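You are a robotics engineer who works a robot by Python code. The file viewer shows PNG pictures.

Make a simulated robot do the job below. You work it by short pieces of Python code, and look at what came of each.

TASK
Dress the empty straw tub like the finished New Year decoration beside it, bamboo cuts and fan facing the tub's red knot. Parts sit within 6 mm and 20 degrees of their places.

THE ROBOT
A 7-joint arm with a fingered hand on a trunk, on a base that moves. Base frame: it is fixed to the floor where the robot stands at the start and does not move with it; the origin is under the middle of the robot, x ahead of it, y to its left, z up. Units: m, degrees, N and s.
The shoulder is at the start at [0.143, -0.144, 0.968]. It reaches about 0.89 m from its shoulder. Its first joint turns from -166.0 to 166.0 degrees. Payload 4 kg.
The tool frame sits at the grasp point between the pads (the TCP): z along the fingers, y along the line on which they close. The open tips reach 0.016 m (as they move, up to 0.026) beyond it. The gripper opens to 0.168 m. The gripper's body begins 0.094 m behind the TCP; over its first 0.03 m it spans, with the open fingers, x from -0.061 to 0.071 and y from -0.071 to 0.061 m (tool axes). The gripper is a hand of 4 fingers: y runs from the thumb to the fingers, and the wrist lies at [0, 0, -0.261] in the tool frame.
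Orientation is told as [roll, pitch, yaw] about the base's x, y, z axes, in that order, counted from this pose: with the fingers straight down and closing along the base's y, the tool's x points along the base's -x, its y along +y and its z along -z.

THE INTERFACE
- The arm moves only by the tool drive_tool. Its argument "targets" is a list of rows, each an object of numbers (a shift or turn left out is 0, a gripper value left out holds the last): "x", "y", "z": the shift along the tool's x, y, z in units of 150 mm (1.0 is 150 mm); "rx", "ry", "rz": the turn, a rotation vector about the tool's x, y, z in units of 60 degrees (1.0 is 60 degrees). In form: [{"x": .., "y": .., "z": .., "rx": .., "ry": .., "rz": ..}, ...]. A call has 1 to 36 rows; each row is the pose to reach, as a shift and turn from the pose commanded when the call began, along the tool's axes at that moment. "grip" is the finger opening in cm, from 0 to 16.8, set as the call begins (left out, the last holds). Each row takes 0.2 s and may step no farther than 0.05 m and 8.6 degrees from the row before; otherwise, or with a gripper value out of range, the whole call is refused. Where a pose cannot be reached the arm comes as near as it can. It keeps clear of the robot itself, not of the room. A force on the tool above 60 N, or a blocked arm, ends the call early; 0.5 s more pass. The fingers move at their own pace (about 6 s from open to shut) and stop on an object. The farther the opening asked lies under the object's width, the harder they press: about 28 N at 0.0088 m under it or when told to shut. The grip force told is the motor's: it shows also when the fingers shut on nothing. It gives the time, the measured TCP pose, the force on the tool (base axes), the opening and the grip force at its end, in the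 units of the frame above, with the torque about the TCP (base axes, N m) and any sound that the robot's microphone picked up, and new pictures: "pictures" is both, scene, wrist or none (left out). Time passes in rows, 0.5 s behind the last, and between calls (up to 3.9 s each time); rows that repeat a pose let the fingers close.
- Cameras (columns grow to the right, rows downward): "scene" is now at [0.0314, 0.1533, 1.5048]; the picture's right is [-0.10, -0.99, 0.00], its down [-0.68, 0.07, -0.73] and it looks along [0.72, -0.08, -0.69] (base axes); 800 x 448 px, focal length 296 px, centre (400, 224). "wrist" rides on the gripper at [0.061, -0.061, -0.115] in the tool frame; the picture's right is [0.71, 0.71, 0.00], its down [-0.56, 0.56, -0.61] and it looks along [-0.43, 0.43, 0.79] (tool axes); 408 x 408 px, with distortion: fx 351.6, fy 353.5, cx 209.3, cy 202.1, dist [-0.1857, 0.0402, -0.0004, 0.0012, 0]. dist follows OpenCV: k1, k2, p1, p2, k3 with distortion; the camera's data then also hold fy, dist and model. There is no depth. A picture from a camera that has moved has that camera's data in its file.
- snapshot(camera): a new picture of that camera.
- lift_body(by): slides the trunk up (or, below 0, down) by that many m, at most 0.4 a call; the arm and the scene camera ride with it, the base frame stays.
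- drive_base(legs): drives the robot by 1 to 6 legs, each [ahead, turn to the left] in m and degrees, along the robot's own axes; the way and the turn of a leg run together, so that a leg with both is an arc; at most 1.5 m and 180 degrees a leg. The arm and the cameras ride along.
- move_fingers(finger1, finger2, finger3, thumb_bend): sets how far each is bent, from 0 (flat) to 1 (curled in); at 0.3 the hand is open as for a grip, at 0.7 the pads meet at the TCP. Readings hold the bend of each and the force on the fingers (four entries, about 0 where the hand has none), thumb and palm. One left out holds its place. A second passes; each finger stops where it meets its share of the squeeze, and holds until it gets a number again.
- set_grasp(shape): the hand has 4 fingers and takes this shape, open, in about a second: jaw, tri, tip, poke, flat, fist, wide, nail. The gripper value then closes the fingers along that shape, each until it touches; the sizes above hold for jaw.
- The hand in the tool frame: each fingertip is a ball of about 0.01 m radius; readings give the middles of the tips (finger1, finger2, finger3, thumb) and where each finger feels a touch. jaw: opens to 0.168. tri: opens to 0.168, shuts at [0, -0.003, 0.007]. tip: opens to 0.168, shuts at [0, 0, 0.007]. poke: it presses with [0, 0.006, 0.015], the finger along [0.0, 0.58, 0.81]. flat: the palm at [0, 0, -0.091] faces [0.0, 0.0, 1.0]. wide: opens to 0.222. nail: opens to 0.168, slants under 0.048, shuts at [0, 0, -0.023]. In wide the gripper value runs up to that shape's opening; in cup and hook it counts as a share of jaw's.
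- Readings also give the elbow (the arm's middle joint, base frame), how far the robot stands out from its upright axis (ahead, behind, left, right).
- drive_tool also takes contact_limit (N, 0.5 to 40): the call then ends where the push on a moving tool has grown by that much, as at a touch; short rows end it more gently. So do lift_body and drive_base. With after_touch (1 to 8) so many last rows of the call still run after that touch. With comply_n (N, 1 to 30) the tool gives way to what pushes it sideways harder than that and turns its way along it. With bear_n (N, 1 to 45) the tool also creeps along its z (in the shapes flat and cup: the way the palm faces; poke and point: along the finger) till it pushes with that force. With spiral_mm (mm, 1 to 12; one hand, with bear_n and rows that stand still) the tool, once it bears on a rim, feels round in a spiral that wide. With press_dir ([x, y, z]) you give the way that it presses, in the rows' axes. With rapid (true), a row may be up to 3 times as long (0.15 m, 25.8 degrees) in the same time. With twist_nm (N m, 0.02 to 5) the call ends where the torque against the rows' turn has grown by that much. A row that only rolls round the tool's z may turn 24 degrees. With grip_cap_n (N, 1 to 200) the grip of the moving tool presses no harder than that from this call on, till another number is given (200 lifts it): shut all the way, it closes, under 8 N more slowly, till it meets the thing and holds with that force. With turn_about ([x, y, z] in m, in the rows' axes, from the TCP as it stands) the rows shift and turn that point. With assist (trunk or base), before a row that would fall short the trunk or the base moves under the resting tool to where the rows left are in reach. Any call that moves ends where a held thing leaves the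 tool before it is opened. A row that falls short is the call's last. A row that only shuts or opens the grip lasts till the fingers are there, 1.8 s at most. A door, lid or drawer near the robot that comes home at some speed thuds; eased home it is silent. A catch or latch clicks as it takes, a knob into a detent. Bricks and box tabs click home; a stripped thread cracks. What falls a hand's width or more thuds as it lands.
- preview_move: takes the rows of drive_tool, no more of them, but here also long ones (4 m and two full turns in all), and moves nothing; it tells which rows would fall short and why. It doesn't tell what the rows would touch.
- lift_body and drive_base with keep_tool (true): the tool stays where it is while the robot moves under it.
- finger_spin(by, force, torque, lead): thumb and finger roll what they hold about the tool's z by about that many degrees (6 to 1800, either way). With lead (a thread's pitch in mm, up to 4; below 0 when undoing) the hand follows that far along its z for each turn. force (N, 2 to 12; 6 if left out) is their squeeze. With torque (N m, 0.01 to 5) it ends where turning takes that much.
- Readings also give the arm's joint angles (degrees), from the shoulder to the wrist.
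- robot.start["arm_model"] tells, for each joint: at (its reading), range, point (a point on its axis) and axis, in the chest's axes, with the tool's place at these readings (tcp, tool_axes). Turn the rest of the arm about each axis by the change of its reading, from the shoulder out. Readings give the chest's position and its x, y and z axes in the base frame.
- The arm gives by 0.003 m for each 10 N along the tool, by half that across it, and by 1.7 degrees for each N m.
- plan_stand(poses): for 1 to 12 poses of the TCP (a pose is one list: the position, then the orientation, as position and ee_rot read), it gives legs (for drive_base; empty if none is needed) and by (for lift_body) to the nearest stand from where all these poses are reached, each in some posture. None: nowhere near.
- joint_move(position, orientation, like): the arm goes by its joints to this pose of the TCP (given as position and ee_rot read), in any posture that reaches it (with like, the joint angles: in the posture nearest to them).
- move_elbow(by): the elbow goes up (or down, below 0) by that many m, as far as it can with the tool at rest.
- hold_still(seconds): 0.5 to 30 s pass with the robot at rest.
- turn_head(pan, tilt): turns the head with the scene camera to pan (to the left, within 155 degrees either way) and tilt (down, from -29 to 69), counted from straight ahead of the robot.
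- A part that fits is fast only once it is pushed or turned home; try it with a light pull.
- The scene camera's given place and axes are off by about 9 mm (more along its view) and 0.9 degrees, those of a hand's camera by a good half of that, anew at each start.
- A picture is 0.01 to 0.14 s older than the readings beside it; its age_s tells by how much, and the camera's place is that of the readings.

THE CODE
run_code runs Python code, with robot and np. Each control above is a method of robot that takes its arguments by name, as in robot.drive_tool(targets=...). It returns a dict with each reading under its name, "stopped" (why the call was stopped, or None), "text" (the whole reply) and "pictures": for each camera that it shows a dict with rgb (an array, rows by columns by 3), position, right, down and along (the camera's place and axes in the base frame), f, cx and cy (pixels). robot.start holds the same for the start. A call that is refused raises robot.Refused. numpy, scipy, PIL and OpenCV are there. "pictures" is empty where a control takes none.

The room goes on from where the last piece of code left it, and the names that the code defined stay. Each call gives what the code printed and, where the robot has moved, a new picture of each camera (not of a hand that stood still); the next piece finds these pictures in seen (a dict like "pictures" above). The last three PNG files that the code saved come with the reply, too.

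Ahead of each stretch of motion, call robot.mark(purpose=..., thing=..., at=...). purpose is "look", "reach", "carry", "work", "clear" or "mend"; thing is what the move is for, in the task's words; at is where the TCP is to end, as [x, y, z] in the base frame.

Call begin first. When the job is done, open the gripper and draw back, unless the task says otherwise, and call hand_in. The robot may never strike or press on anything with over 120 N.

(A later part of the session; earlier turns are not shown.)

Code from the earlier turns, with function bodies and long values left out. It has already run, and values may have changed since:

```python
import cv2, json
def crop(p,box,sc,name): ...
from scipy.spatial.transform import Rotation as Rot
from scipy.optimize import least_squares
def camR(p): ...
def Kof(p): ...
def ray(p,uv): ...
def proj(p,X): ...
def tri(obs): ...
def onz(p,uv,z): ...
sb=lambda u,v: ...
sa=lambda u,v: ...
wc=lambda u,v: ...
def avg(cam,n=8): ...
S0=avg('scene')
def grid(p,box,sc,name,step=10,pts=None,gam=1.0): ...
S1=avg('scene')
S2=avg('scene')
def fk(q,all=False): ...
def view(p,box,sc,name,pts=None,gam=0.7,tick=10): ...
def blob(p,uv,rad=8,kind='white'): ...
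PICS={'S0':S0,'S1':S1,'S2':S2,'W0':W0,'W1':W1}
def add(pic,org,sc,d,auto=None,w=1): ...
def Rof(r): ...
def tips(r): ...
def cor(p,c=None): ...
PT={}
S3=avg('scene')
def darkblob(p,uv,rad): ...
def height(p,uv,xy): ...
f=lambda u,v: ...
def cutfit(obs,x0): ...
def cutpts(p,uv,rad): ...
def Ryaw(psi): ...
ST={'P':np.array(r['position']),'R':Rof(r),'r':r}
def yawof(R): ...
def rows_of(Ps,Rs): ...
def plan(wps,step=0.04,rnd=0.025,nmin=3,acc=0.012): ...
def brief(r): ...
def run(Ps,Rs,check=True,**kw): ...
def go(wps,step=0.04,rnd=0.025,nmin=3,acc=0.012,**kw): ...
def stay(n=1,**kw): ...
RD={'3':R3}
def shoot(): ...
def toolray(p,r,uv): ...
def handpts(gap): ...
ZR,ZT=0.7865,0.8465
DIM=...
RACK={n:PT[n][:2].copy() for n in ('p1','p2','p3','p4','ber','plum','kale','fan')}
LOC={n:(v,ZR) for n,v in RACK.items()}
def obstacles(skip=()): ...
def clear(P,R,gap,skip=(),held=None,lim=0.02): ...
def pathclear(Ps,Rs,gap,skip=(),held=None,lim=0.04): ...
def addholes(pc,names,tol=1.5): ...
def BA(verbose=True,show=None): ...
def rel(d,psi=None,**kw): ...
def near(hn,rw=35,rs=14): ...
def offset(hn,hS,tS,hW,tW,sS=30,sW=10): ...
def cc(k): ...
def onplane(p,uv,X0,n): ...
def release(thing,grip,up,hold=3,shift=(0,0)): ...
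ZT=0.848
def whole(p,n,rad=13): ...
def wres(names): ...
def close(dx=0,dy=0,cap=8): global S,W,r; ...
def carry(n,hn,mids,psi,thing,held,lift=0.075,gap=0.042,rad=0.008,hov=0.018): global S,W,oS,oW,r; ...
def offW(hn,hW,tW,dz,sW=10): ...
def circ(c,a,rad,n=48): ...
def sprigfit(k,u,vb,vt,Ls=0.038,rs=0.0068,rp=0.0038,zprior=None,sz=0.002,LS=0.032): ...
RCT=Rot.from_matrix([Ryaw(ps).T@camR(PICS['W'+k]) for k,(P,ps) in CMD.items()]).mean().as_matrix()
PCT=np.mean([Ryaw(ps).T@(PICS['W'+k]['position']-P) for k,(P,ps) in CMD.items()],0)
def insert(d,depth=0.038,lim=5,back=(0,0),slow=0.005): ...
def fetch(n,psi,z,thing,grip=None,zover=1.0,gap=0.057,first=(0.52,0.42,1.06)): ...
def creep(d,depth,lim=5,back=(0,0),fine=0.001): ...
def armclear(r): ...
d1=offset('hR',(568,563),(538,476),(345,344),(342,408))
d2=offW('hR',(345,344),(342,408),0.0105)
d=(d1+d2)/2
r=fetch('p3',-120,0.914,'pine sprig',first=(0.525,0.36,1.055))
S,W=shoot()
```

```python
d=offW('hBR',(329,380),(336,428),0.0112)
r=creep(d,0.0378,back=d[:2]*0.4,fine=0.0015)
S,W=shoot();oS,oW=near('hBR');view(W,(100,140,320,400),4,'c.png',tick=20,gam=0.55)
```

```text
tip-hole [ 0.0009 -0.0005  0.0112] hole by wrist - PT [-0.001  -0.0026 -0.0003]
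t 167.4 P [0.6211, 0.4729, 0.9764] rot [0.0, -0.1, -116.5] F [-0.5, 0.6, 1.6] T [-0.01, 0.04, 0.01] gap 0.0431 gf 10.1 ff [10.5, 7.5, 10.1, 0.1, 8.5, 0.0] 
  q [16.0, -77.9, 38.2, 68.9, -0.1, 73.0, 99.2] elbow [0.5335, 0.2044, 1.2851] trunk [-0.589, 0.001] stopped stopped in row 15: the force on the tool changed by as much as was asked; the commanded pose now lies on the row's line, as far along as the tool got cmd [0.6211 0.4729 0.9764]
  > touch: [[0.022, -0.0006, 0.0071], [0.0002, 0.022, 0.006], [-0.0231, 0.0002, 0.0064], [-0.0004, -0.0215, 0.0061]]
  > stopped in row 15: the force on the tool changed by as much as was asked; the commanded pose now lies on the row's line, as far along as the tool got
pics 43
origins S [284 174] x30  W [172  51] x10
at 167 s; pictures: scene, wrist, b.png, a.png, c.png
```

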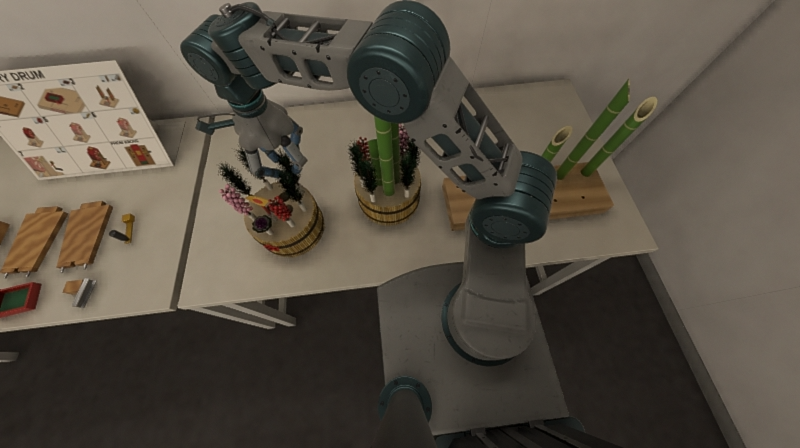

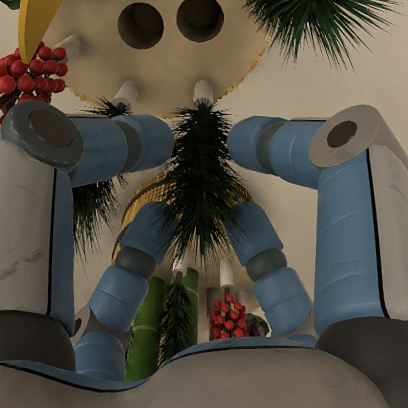

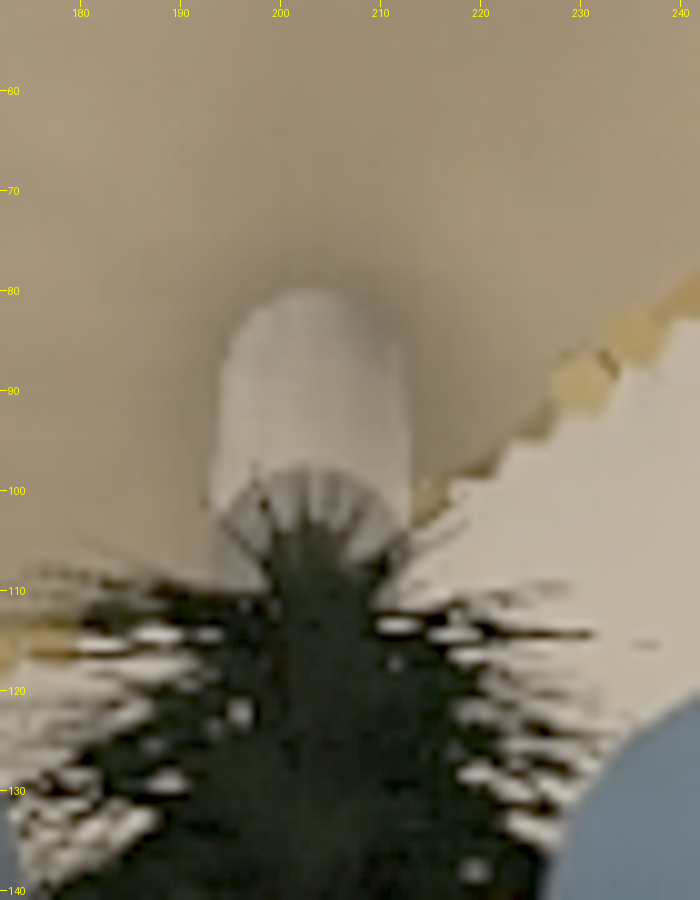

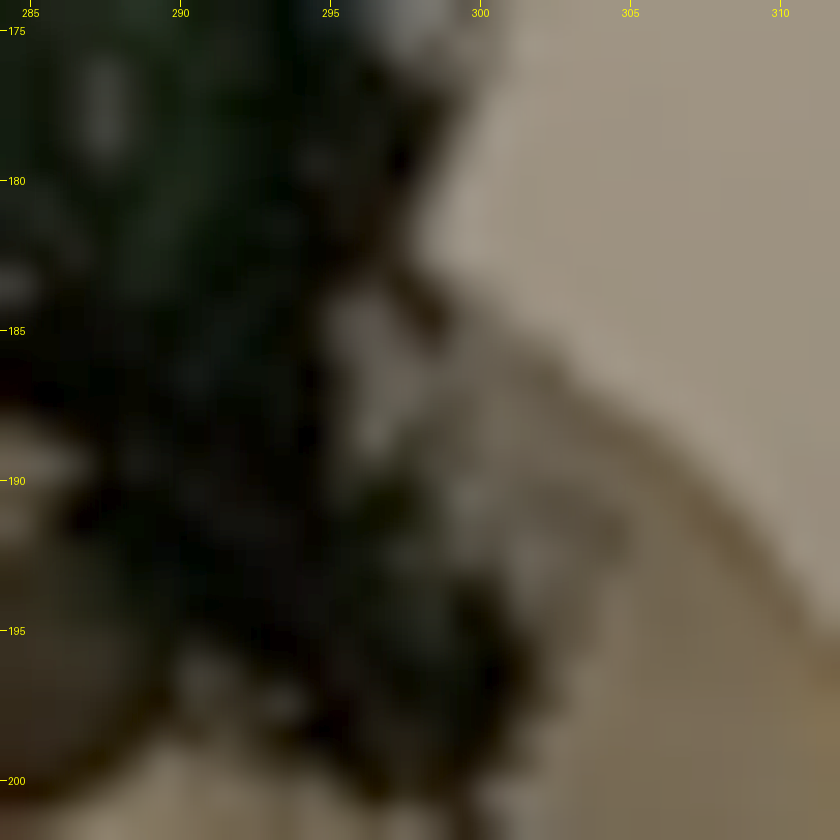

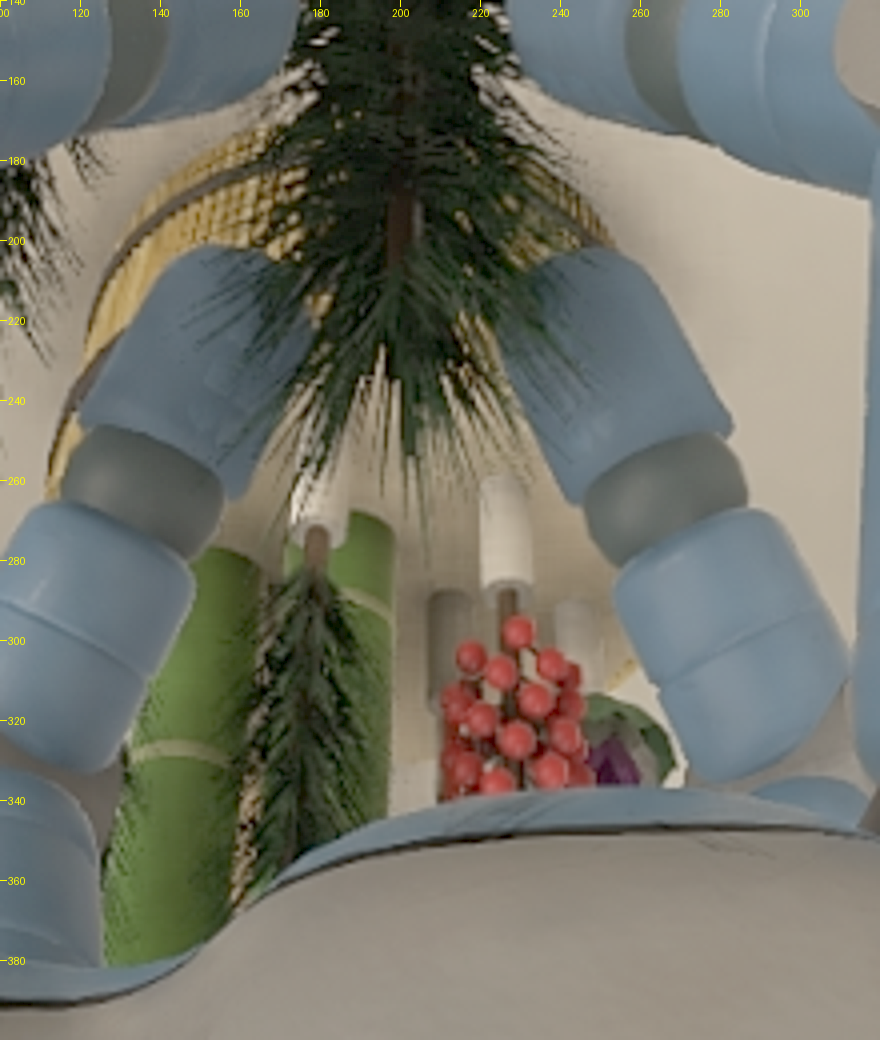

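```python
c13=cc('W13')
for n,pts in dict(hTall=[(622,335),(817,342),(716,244),(722,434)],hShort=[(414,180),(610,188),(505,82),(520,284)]).items():
    X=np.array([onz(c13,np.array(q)/5,ZT) for q in pts]);print(n,np.linalg.norm(X[:,:2]-PT[n][:2],axis=1))
for z in (0.03,0.04,0.05,0.06):
    print(z,[round(float(np.linalg.norm(onz(c13,np.array(q)/5,ZT-z)[:2]-PT[n][:2])),4) for n,q in [('hTall',(775,329)),('hTall',(720,306)),('hMid',(795,120)),('hMid',(735,92)),('hShort',(590,199))]])
def cutfit2(obs,x0,rad=0.015,slope=None):
    def res(x):
        out=[];th=np.linspace(0,2*np.pi,300)
        P=np.c_[x[0]+x[4]*np.cos(th+x[3]),x[1]+x[4]*np.sin(th+x[3]),x[2]-x[5]*x[4]*np.cos(th)]
        for p,pts,w in obs:
            q=proj(cor(p),P).astype(np.float32)
            out+=[w*cv2.pointPolygonTest(q,(float(a),float(b)),True) for a,b in pts]
        return out+[(x[4]-rad)/0.0003,(x[5]-1.43)/0.1]
    s=least_squares(res,x0,x_scale=[.01,.01,.01,1,.01,1],diff_step=1e-4);print(s.x,np.degrees(s.x[3]).round(1),np.std(s.fun).round(2));return s.x
BS=cutfit2([(S,cutpts(S,(562.5,135),14),1),(S2,cutpts(S2,(485,56),13),1),(S0,cutpts(S0,(481,177),11),1),(PICS['W40'],np.array([(540,965),(570,975),(595,1000),(608,1022),(510,972),(485,998),(470,1040),(461,1100)])/3,0.7)],[0.746,-0.165,0.96,2.2,0.015,1.43])
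BM=cutfit2([(S,cutpts(S,(646,109),15),1),(S2,np.array([(898,192),(908,206),(935,196),(965,160),(977,125),(973,112)])/6+[390,0],1)],[0.776,-0.32,1.02,2.6,0.015,1.43])
for k,n,pts in [('W15','mid',[(40,224),(75,208),(115,225),(137,268),(128,302)]),('W15','short',[(537,530),(560,500),(590,494),(620,505),(637,538)]),('W15','tall',[(300,375),(337,355),(370,364),(390,386)]),('W26','tall',[(233,590),(250,572),(278,567),(312,580),(334,612)]),('W32','short',[(216,630),(240,616),(270,625),(290,652)])]:
    X=np.array([onz(cor(PICS[k]),np.array(q)/3,ZR)[:2] for q in pts]);s=least_squares(lambda c:np.linalg.norm(X-c,axis=1)-0.0152,RACK[n]);print(k,n,s.x,s.fun.round(4))
print('tall tip',tri([(cor(S3),(435+1167/6,70+42/6)),(cor(S1),(390+696/6,140+35/6)),(cor(S0),(460+352/7,120+62/7))]))
print('tall low',tri([(cor(S3),(435+1166/6,70+190/6)),(cor(S1),(390+732/6,140+132/6)),(cor(S0),(460+397/7,120+175/7))]))
```

```text
hTall [0.0158 0.0158 0.0153 0.0159]
hShort [0.0158 0.0156 0.0156 0.0158]
0.03 [0.0084, 0.0057, 0.0115, 0.0087, 0.0102]
0.04 [0.0104, 0.0087, 0.0128, 0.011, 0.0114]
0.05 [0.0129, 0.0119, 0.0143, 0.0132, 0.0133]
0.06 [0.0156, 0.0151, 0.016, 0.0155, 0.0157]
[ 0.7423 -0.1605  0.9657  2.1386  0.0151  1.4804] 122.5 0.29
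[ 0.7745 -0.319   1.0232  2.6564  0.0151  1.48  ] 152.2 0.23
W15 mid [ 0.7732 -0.3184] [ 0.0001  0.     -0.     -0.      0.0001]
W15 short [ 0.7426 -0.1617] [-0.0002 -0.      0.0001 -0.     -0.0002]
W15 tall [ 0.7582 -0.24  ] [-0.0003  0.0002  0.0002 -0.0004]
W26 tall [ 0.7584 -0.2407] [ 0.0003 -0.     -0.     -0.0001  0.0003]
W32 short [ 0.7445 -0.1627] [-0.0008  0.0005  0.     -0.0006]
tall tip (array([ 0.7729, -0.2321,  1.0998]), [0.0007, 0.0009, 0.0013])
tall low (array([ 0.7488, -0.2506,  1.061 ]), [0.0014, 0.001, 0.0005])
at 167 s; pictures: none, as the robot has not moved
```

```python
ST['P']=np.array([0.6203,0.4728,0.9755]);ST['R']=Ryaw(-116.4)
r=release('pine sprig',5.6,0.07)
LOC['p3']=(PT['hBR'][:2],ZT)
RACK.update(short=np.array([0.743,-0.1615]),tall=np.array([0.759,-0.2405]),mid=np.array([0.7737,-0.3187]))
for n in ('short','tall','mid'): LOC[n]=(RACK[n],ZR)
DIM['short']=(0.203,0.015);DIM['mid']=(0.26,0.015)
q=RACK['short']
Ps,Rs=plan([(0.53,0.36,1.055,-120),(0.505,0.18,1.055,-135),(0.60,0.0,1.05,-175),(0.70,-0.12,1.045,-199),(*q,1.04,-199),(*q,1.02,-199)],rnd=0.025,acc=0.008)
c=pathclear(Ps,Rs,0.046);print(len(Ps),c);assert min(c.values())>0.003
robot.mark(purpose='reach',thing='short bamboo',at=[*q,0.948])
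r=run(Ps,Rs,grip=4.6)
S,W=shoot()
def cutline(x,n=24):
    th=np.linspace(0,2*np.pi,n,endpoint=False);return np.c_[x[0]+x[4]*np.cos(th+x[3]),x[1]+x[4]*np.sin(th+x[3]),x[2]-x[5]*x[4]*np.cos(th)]
view(W,(110,0,300,240),5,'c.png',tick=20,pts=proj(cor(W),np.r_[cutline(BS),circ(np.array([*q,ZR]),np.array([0,0,1.]),0.015,16)]),gam=0.6)
view(S,(205,135,335,265),7,'a.png')
```

```text
t 170.2 P [0.6217, 0.4725, 1.0484] rot [0.0, -0.1, -116.5] F [0.2, -0.6, 1.1] T [0.03, -0.03, 0.02] gap 0.0554 gf 0.1 ff [0.0, 0.0, 0.0, 0.0, 0.1, 0.1] 
  q [10.9, -72.4, 32.9, 63.5, -0.3, 83.7, 98.8] elbow [0.5317, 0.1982, 1.3034] trunk [-0.589, 0.001] stopped None cmd [0.6203 0.4728 1.0455]
25 {'p2': 0.0226, 'p3': 0.0225, 'model': 0.0352, 'short': 0.0252, 'tall': 0.0115}
t 175.6 P [0.7461, -0.1608, 1.0246] rot [0.0, 0.2, 161.1] F [-0.4, 0.3, -0.6] T [-0.01, 0.01, -0.01] gap 0.0457 gf 0.0 ff [0.0, 0.0, 0.0, 0.1, 0.1, 0.1] 
  q [78.5, -61.3, 11.8, 99.2, 0.3, 68.9, 102.1] elbow [0.4653, -0.1293, 1.355] trunk [-0.589, 0.001] stopped None cmd [ 0.743  -0.1615  1.02  ]
pics 44
at 176 s; pictures: scene, wrist, c.png, a.png
```

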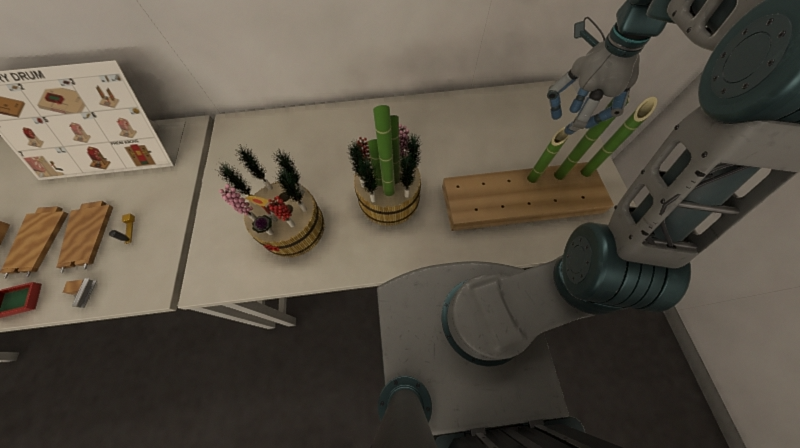

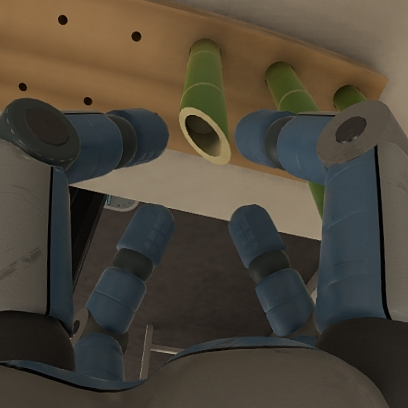

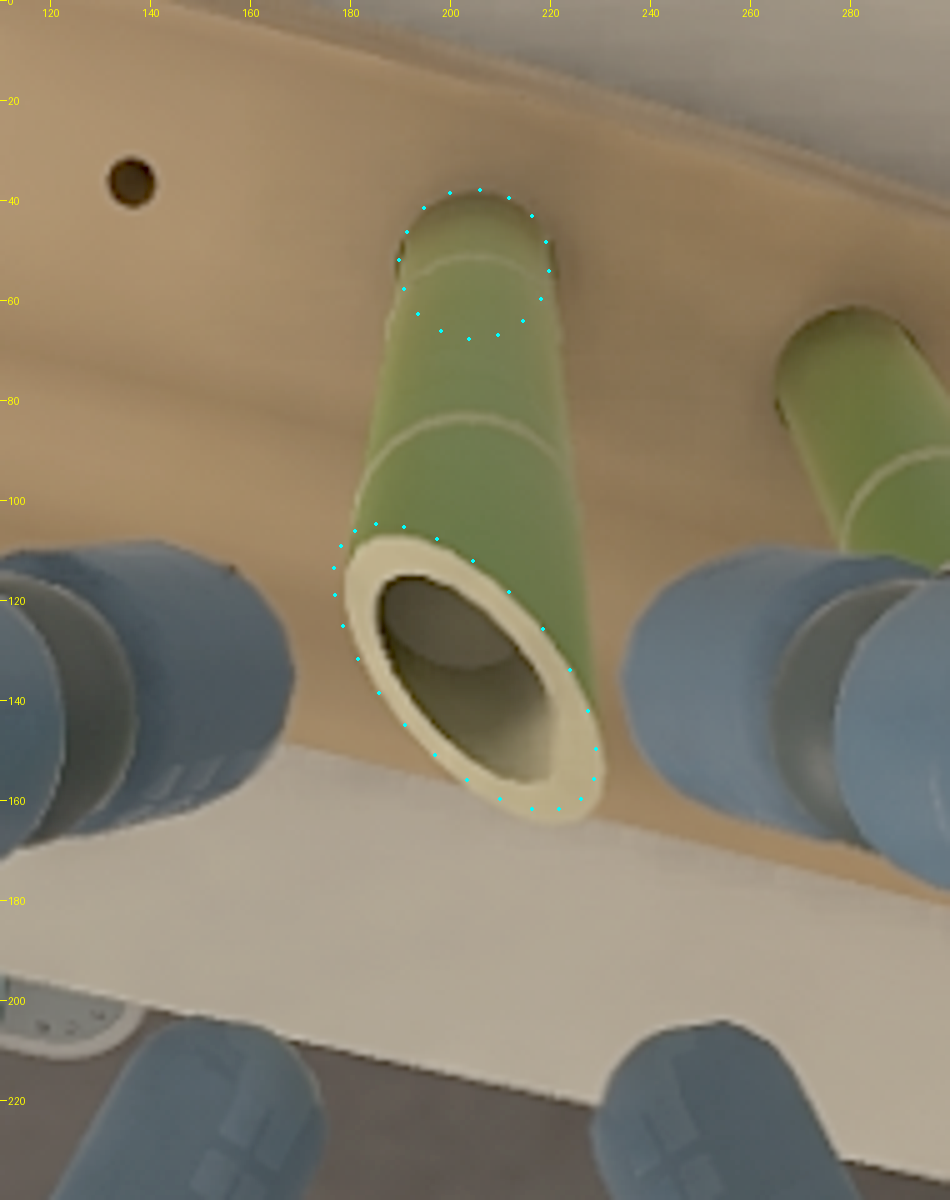

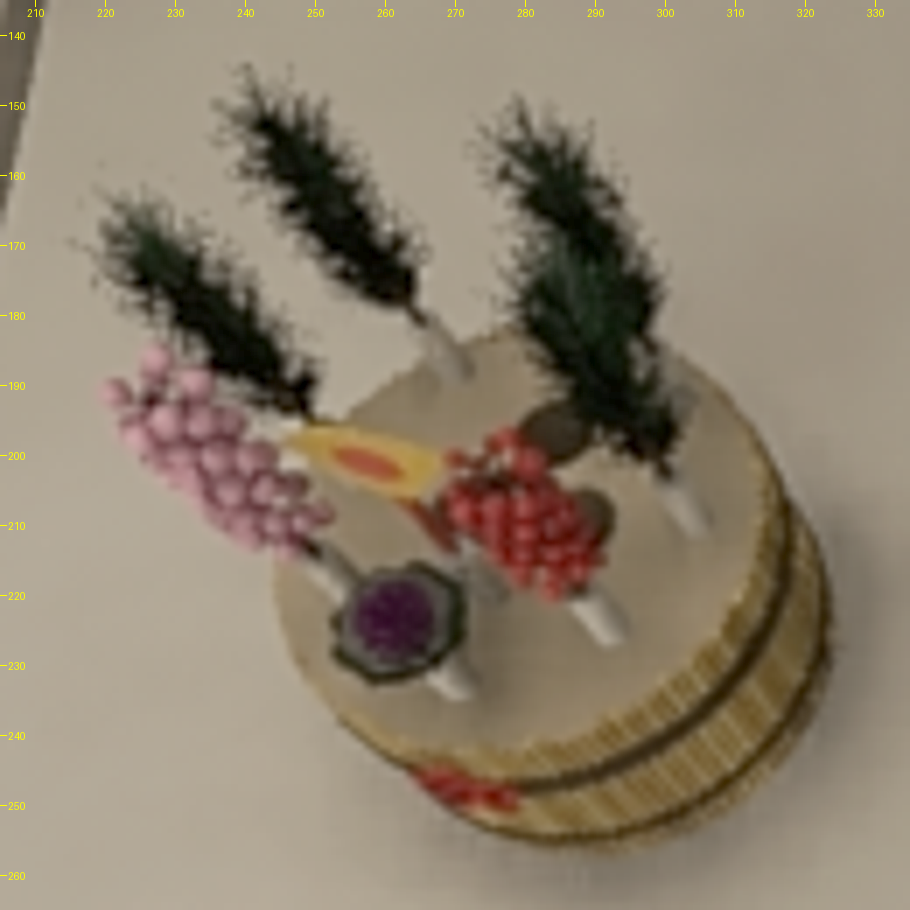

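```python
def camtool(w): 
    R=camR(w)@RCT.T;return w['position']-R@PCT,R
def resync():
    P=(camtool(W)[0]+np.array(ST['r']['position']))/2;print('resync',P-ST['P'],camtool(W)[0]-ST['r']['position']);ST['P']=P
def wcut(p,x):
    q=proj(cor(p),cutline(x));x0,y0=(q.min(0)-10).astype(int);x1,y1=(q.max(0)+10).astype(int);y0=max(y0,0)
    return x0,y0,x1,y1
pts=np.array([(345,590),(352,552),(375,537),(400,534),(450,550),(510,592),(570,668),(598,720),(605,770),(595,808),(555,824),(510,816),(468,783),(410,724),(365,655)])/5+[110,0]
BS2=cutfit2([(W,pts,1)],BS)
BS2=cutfit2([(W,pts,1),(PICS['S43'],cutpts(PICS['S43'],(562.5,135),14),1)],BS)
resync()
```

```text
[ 0.741  -0.1625  0.9643  2.1031  0.015   1.5201] 120.5 0.4
[ 0.7422 -0.1618  0.9668  2.1029  0.0148  1.4862] 120.5 0.47
resync [0.0021 0.0005 0.0049] [-0.002  -0.0004  0.0006]
at 176 s; pictures: none, as the robot has not moved
```

```python
r=go([(0.743,-0.1618,1.005,-199),(0.743,-0.1618,0.948,-199)],step=0.02,acc=0.008,rnd=0.005)
close(0,0,cap=14)
view(W,(60,20,350,330),4,'c.png',tick=20,pts=proj(cor(W),cutline(BS2)),gam=0.6)
```

```text
t 177.4 P [0.7432, -0.1635, 0.9464] rot [0.0, 0.1, 161.1] F [0.0, -0.1, -0.2] T [0.03, 0.06, 0.0] gap 0.0457 gf 0.0 ff [0.1, 0.0, 0.0, 0.1, 0.0, 0.0] 
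  q [79.3, -62.0, 17.8, 107.4, 0.2, 54.7, 102.1] elbow [0.4892, -0.1332, 1.3415] trunk [-0.589, 0.001] stopped None cmd [ 0.743  -0.1618  0.948 ]
t 178.8 P [0.7434, -0.1635, 0.9465] rot [0.0, 0.2, 161.1] F [-0.3, 0.0, -0.2] T [0.05, 0.02, -0.03] gap 0.0269 gf 14.3 ff [12.3, 12.8, 11.8, 0.0, 12.5, 0.1] 
  q [79.3, -62.0, 17.8, 107.4, 0.2, 54.6, 102.1] elbow [0.4881, -0.1325, 1.3444] trunk [-0.589, 0.001] stopped None cmd [ 0.743  -0.1618  0.948 ]
  > mean force: [-0.1, -0.07, 0.2]
  > touch: [[0.0149, -0.0004, 0.0055], [0.0001, 0.0145, 0.0057], [-0.0155, 0.0006, 0.0063], [0.0002, -0.0152, 0.0063]]
pics 45
[[0.0214, 0.0003, 0.0063], [-0.0002, 0.0221, 0.0054], [-0.022, 0.0003, 0.0062], [-0.0002, -0.0214, 0.0057]]
at 179 s; pictures: scene, wrist, c.png
```

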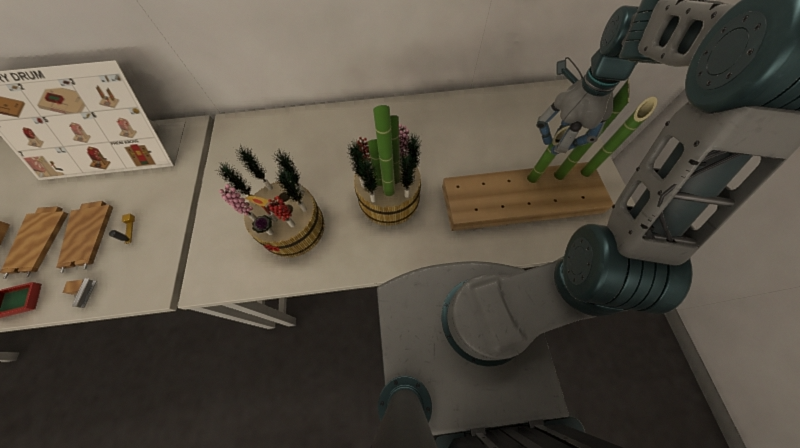

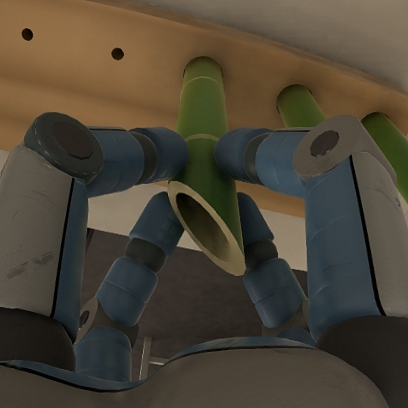

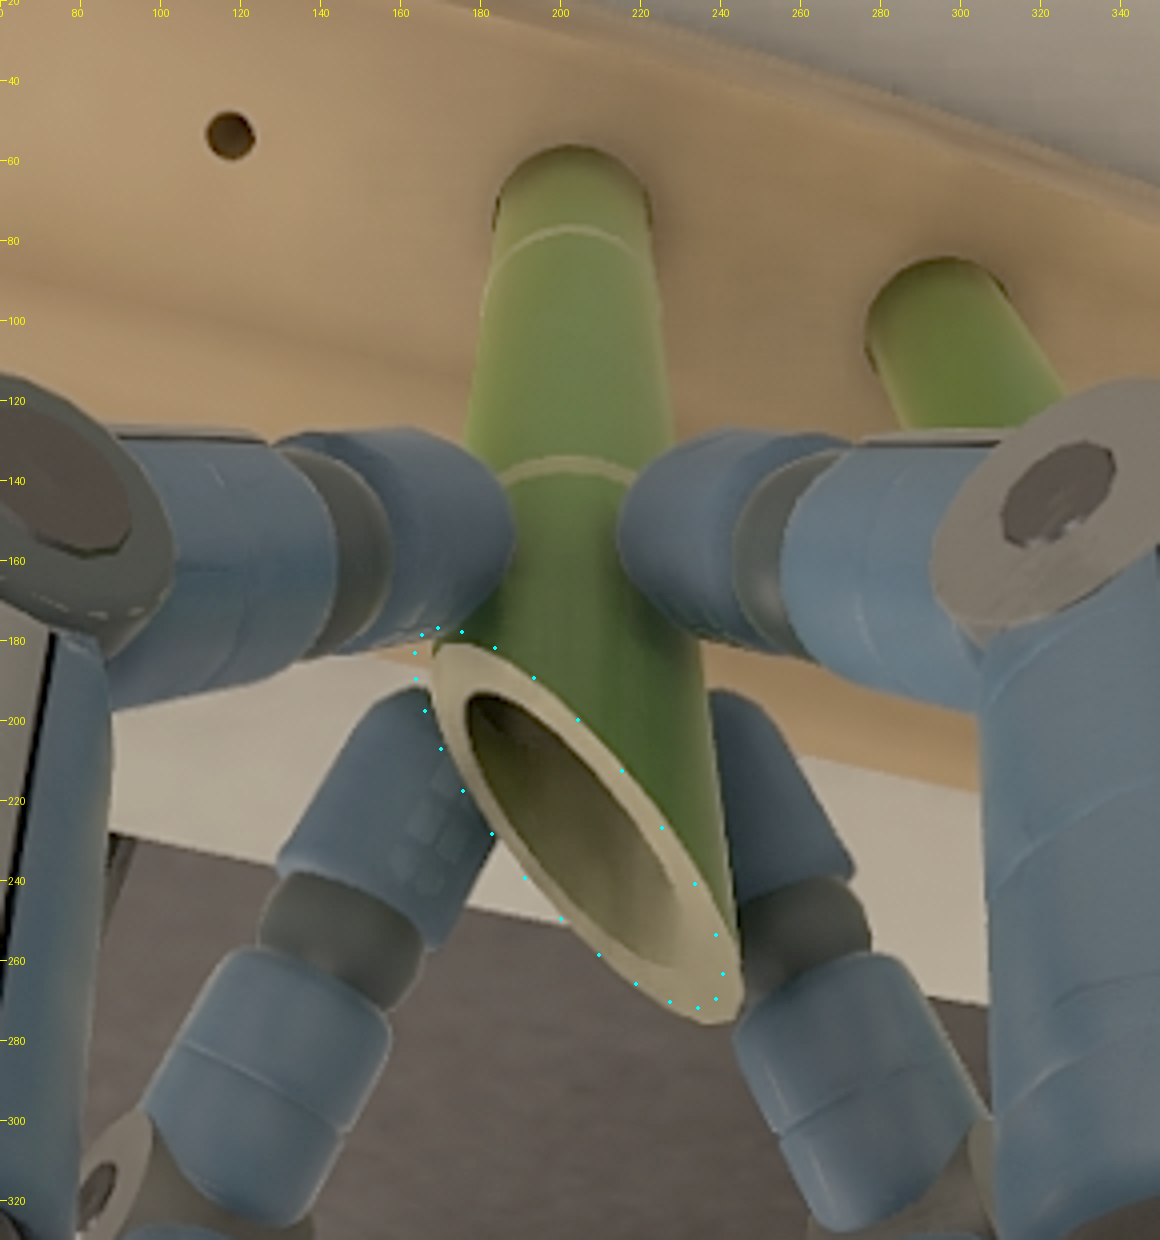

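```python
h=PT['hShort'];P0=ST['P'].copy()
Ps,Rs=plan([(P0[0],P0[1],1.035,-199),(0.70,-0.12,1.07,-197),(0.59,0.01,1.12,-182),(0.505,0.2,1.17,-160),(0.5,0.4,1.197,-144),(0.52,0.495,1.197,-144),(h[0],h[1]+0.003,1.197,-144),(h[0],h[1],1.068,-144)],rnd=0.022,acc=0.008)
c=pathclear(Ps,Rs,0.028,['short'],held=(0.21,0.015));print(len(Ps),c);assert min(c.values())>0.003
print(robot.preview_move(targets=rows_of(Ps,Rs))['text'])
robot.mark(purpose='carry',thing='short bamboo',at=[h[0],h[1],0.989])
r=run(Ps,Rs);print(armclear(r))
S,W=shoot()
def nearB(hn):
    g=proj(cor(W),PT[hn])[0].astype(int);o=np.array([g[0]-40,max(g[1]-35,0)])
    view(W,(o[0],o[1],o[0]+80,o[1]+70),13,'b.png',gam=0.55,pts=proj(cor(W),circ(PT[hn],np.array([0,0,1.]),0.0158,16)));print('origin',o,'x13')
    view(S,(195,95,335,265),6,'a.png');return o
oW=nearB('hShort')
```

```text
31 {'tall': 0.0121, 'p2': 0.0071, 'ber': 0.0096, 'fan': 0.0139, 'p3': 0.0224, 'kale': 0.0319}
every row is in reach
fingertips at the last pose, as now bent (base frame): [[0.583, 0.513, 1.059], [0.579, 0.483, 1.06], [0.548, 0.488, 1.06], [0.553, 0.518, 1.059]]
t 185.5 P [0.5655, 0.5011, 1.0667] rot [0.3, -0.1, -144.0] F [0.5, -0.7, -0.4] T [0.0, 0.03, 0.0] gap 0.0269 gf 14.0 ff [12.5, 12.8, 11.8, 0.0, 12.5, 0.1] 
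  q [0.1, -68.6, 28.4, 67.1, 2.4, 84.7, 130.8] elbow [0.5085, 0.22, 1.3177] trunk [-0.589, 0.001] stopped None cmd [0.567 0.501 1.068]
  > touch: [[0.0153, -0.0002, 0.0062], [0.0002, 0.0151, 0.0056], [-0.0155, -0.0003, 0.0058], [-0.0008, -0.0149, 0.0066]]
{'tall': 0.4, 'model': 0.17}
pics 46
origin [167  19] x13
at 186 s; pictures: scene, wrist, b.png, a.png
```

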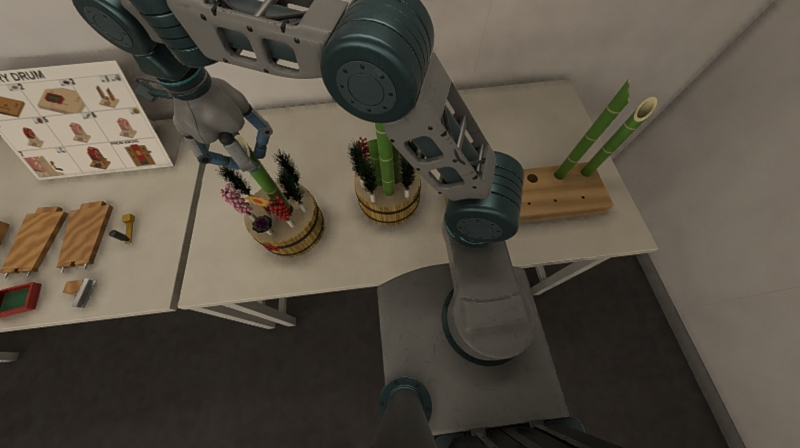

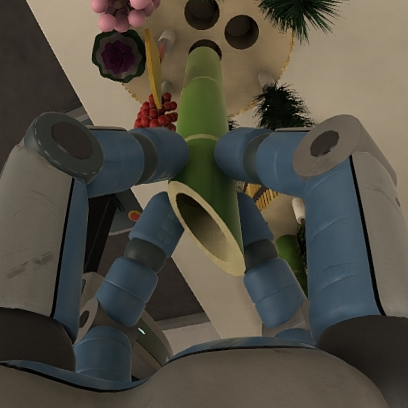

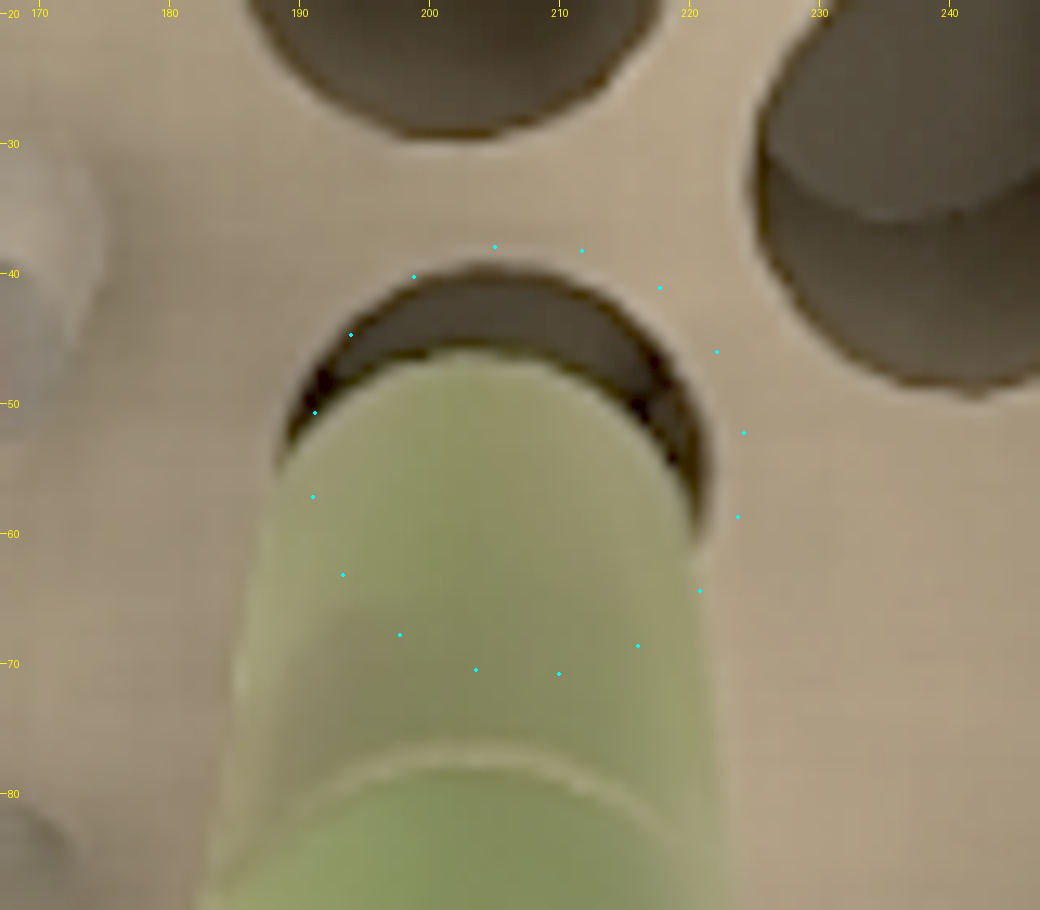

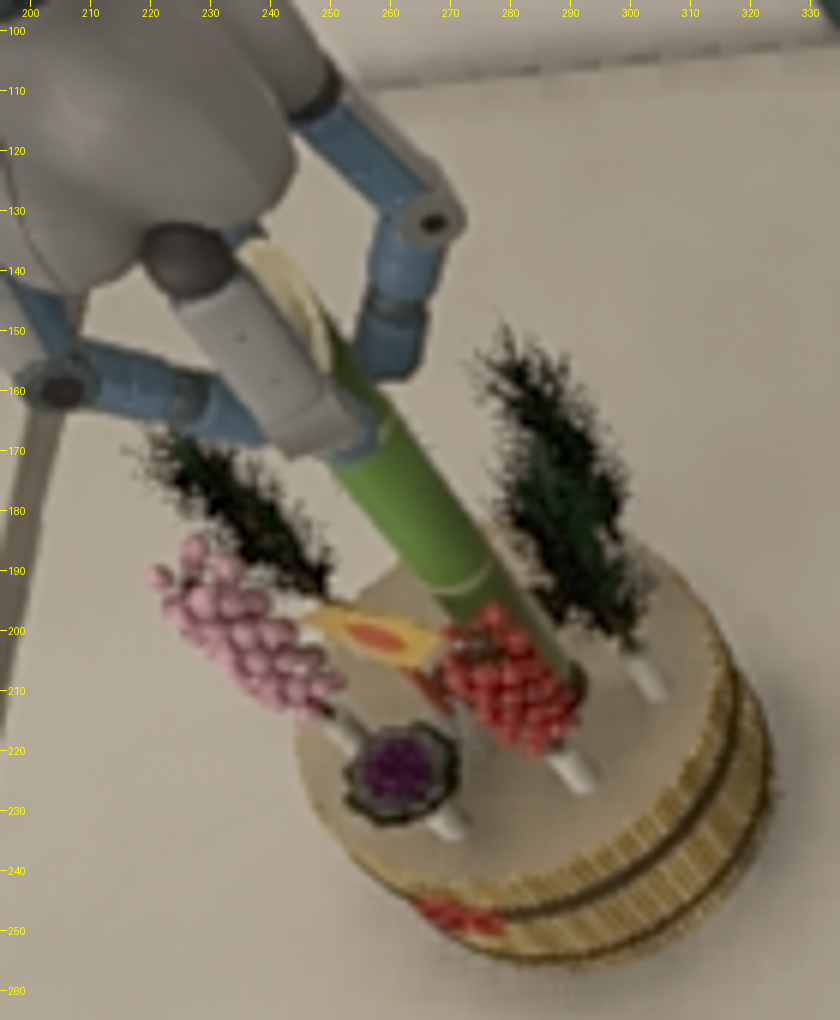

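```python
def arcfit(c,pts,z,rad):
    X=np.array([onz(c,q,z)[:2] for q in pts]);o=np.array(c['position'][:2]);g=X.mean(0);g=g+0.01*(g-o)/np.linalg.norm(g-o)
    s=least_squares(lambda x:np.linalg.norm(X-x,axis=1)-rad,g,x_scale=0.01);return np.r_[s.x,z],np.round(s.fun*1000,1)
RB=0.0148
def blen(k,pts,Wn,vb):
    w=PICS['W'+k];c=cor(w);P,R=camtool(w);C,e=arcfit(c,pts,ZR,RB);t=np.array(RD[k]['touch']);g=P+R@np.array([(t[0,0]+t[2,0])/2,(t[1,1]+t[3,1])/2,0.007]);a=(C-g)/np.linalg.norm(C-g)
    print('rack depth',e,[(L,proj(c,circ(C+a*L,a,RB))[:,1].min().round(1)) for L in (0.035,0.04,0.045)],'seen',vb,'TCP over rack',P[2]-ZR)
blen('45',np.array([(500,195),(530,158),(572,145),(615,158),(648,200)])/4+[60,20],W,46.2)
def offB(hp,bp,dz,sc=13):
    c=cor(W);H_,e1=arcfit(c,np.array(hp)/sc+oW,ZT,0.0158);B,e2=arcfit(c,np.array(bp)/sc+oW,ZT+dz,RB);print(H_,e1,e2,'foot-hole',B-H_);return B-H_
hp=[(276,455),(297,390),(350,322),(420,277),(492,263),(570,278),(640,322),(693,395),(712,470)];bp=[(285,462),(335,405),(400,363),(480,352),(560,372),(630,422),(682,492)]
for dz in (0.015,0.019,0.023): d=offB(hp,bp,dz)
print(camtool(W)[0])
```

```text
rack depth [ 0.5 -0.  -0.1 -0.2  0.6] [(0.035, np.float64(45.8)), (0.04, np.float64(44.4)), (0.045, np.float64(43.2))] seen 46.2 TCP over rack 0.1606335074945463
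[0.5643 0.4999 0.848 ] [ 0.2 -0.  -0.2  0.   0.1  0.  -0.1 -0.   0.1] [ 0.2 -0.1  0.1 -0.  -0.2 -0.2  0.5] foot-hole [-0.0014 -0.0015  0.015 ]
[0.5643 0.4999 0.848 ] [ 0.2 -0.  -0.2  0.   0.1  0.  -0.1 -0.   0.1] [ 0.1 -0.1  0.2  0.  -0.2 -0.2  0.4] foot-hole [-0.0013 -0.0006  0.019 ]
[0.5643 0.4999 0.848 ] [ 0.2 -0.  -0.2  0.   0.1  0.  -0.1 -0.   0.1] [ 0.1 -0.1  0.2  0.1 -0.1 -0.2  0.3] foot-hole [-0.0011  0.0003  0.023 ]
[0.5643 0.5007 1.0668]
at 186 s; pictures: none, as the robot has not moved
```

```python
d=np.array([-0.0012,0.0001,0.022])
r=creep(d,0.061,lim=6,fine=0.0015)
S,W=shoot();view(W,(0,0,408,408),3,'c.png',tick=20,gam=0.55);view(S,(195,95,335,265),6,'a.png')
```

```text
t 190.3 P [0.567, 0.502, 0.987] rot [0.3, -0.1, -144.0] F [-0.4, 0.3, 1.0] T [0.02, 0.04, 0.04] gap 0.0269 gf 13.5 ff [13.4, 13.5, 13.2, 0.0, 13.1, 0.1] 
  q [3.9, -72.4, 32.9, 75.5, 0.7, 71.7, 132.5] elbow [0.5141, 0.2254, 1.3078] trunk [-0.589, 0.001] stopped stopped in row 19: the force on the tool changed by as much as was asked; the commanded pose now lies on the row's line, as far along as the tool got cmd [0.567 0.502 0.987]
  > touch: [[0.0149, 0.0005, 0.0055], [0.0002, 0.015, 0.0058], [-0.0147, 0.0006, 0.0062], [-0.0001, -0.0146, 0.0056]]
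  > stopped in row 19: the force on the tool changed by as much as was asked; the commanded pose now lies on the row's line, as far along as the tool got
pics 47
at 190 s; pictures: scene, wrist, c.png, a.png
```

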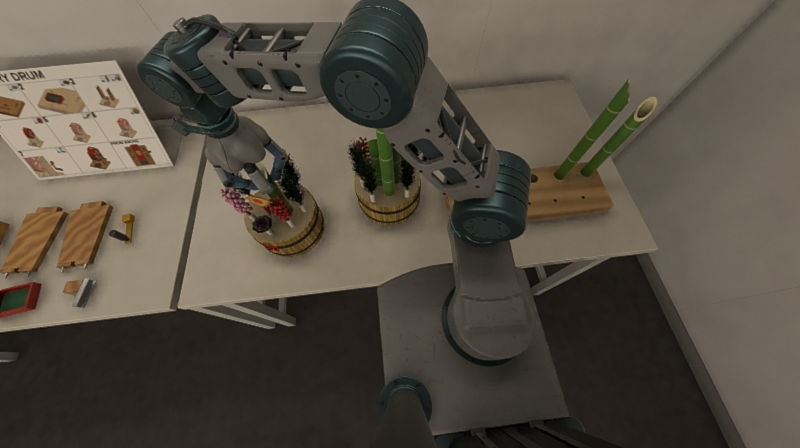

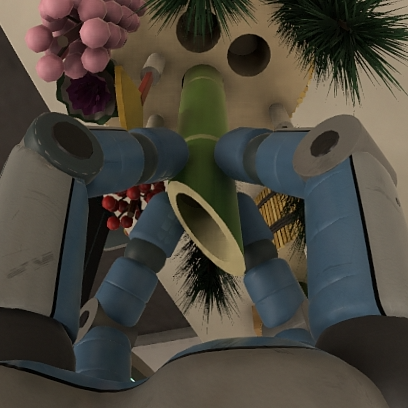

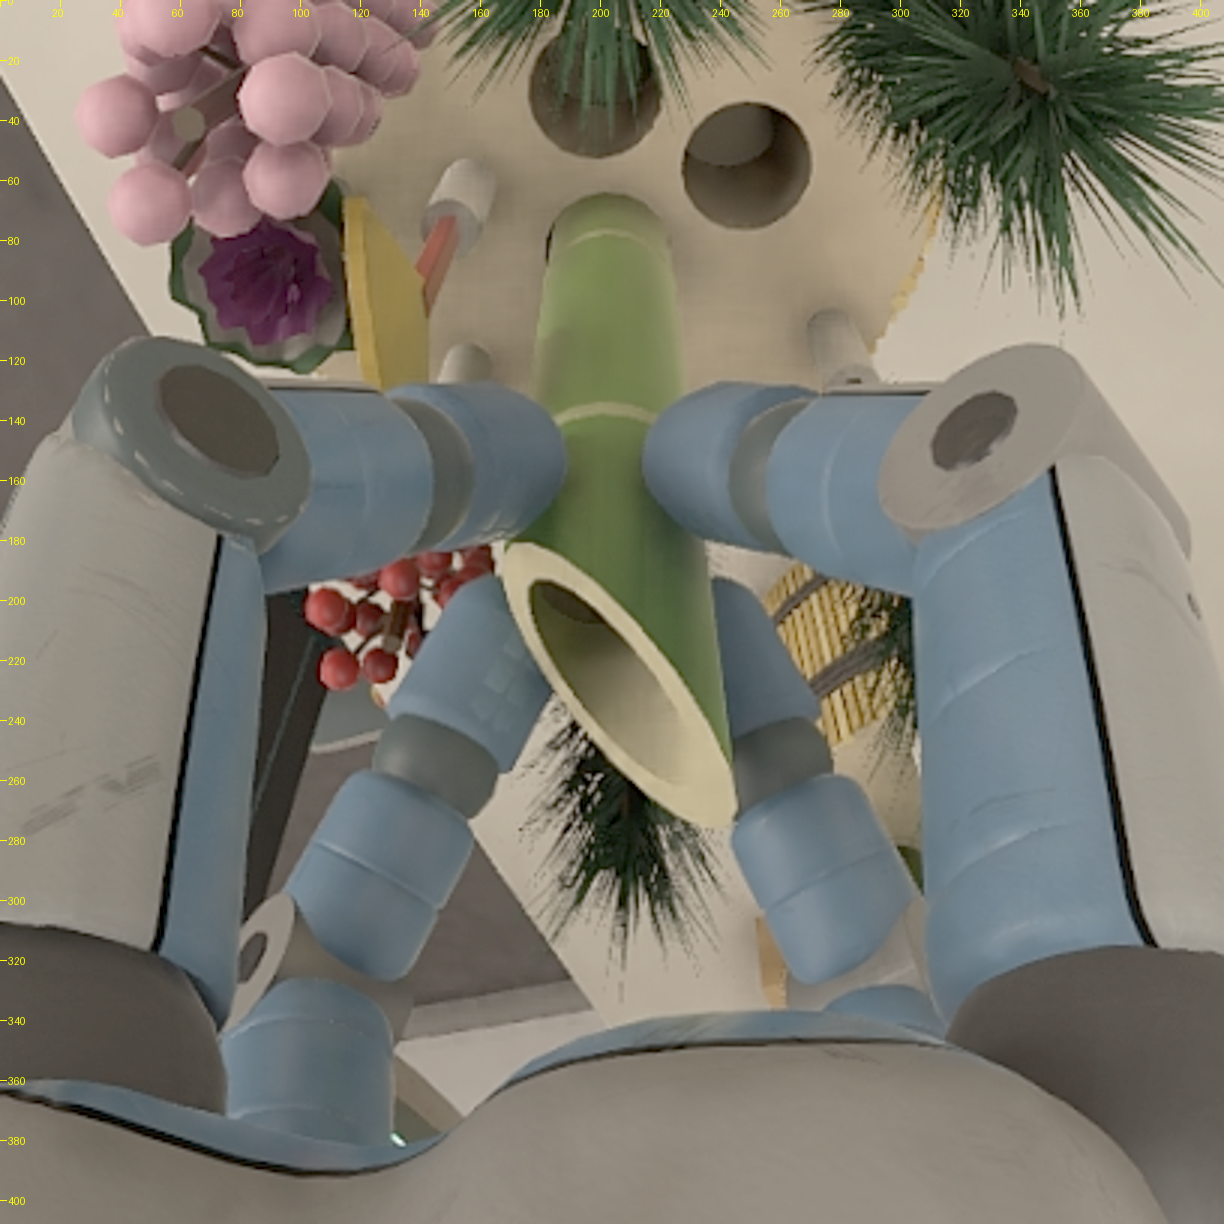

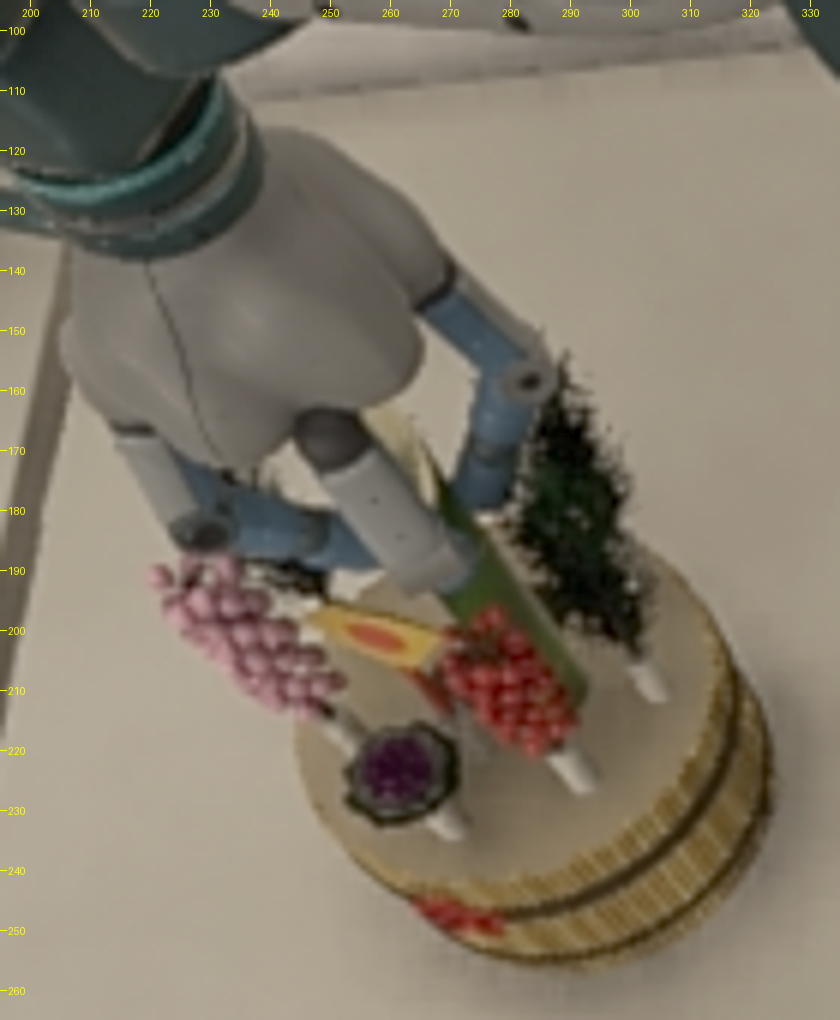

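```python
resync();ST['R']=Rot.from_matrix([camtool(PICS['W46'])[1],camtool(PICS['W47'])[1],Rof(r),Ryaw(-144)]).mean().as_matrix()
r=release('short bamboo',3.9,0.075)
LOC['short']=(PT['hShort'][:2],ZT);DIM['short']=(0.18,0.015)
q=RACK['mid']
Ps,Rs=plan([(0.525,0.37,1.075,-135),(0.505,0.18,1.08,-105),(0.57,-0.08,1.08,-65),(0.70,-0.335,1.085,-28),(*q,1.08,-28)],rnd=0.03,acc=0.008)
c=pathclear(Ps,Rs,0.046);print(len(Ps),c);assert min(c.values())>0.003
robot.mark(purpose='reach',thing='middle bamboo',at=[*q,1.0])
r=run(Ps,Rs,grip=4.6)
S,W=shoot();resync()
view(W,(110,0,300,240),5,'c.png',tick=20,pts=proj(cor(W),np.r_[cutline(BM),circ(np.array([*q,ZR]),np.array([0,0,1.]),0.015,16)]),gam=0.6)
view(S,(205,135,335,265),7,'a.png')
```

```text
resync [-0.0007 -0.0011  0.0003] [-0.0014 -0.0022  0.0007]
t 193.2 P [0.5665, 0.5018, 1.0626] rot [0.2, -0.1, -144.0] F [-0.4, 0.4, -0.9] T [-0.02, 0.02, 0.02] gap 0.0407 gf 0.0 ff [0.0, 0.0, 0.1, 0.0, 0.0, 0.0] 
  q [-0.9, -67.1, 27.7, 69.0, 1.7, 83.4, 131.0] elbow [0.5055, 0.2212, 1.3196] trunk [-0.589, 0.001] stopped None cmd [0.5663 0.5009 1.0623]
29 {'short': 0.0226, 'p2': 0.0394, 'model': 0.0347, 'tall': 0.0195, 'mid': 0.0226}
t 199.4 P [0.7761, -0.3191, 1.0776] rot [0.0, 0.4, -28.0] F [-0.4, 0.0, 0.1] T [-0.03, 0.04, -0.01] gap 0.0469 gf 0.0 ff [0.1, 0.0, 0.0, 0.0, 0.1, 0.0] 
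  q [75.2, -36.8, 27.4, 66.2, 0.2, 86.7, -89.8] elbow [0.5203, -0.1872, 1.3195] trunk [-0.589, 0.001] stopped None cmd [ 0.7737 -0.3187  1.08  ]
pics 48
resync [ 0.0023 -0.0004 -0.0021] [-0.0002 -0.      0.0006]
at 199 s; pictures: scene, wrist, c.png, a.png
```

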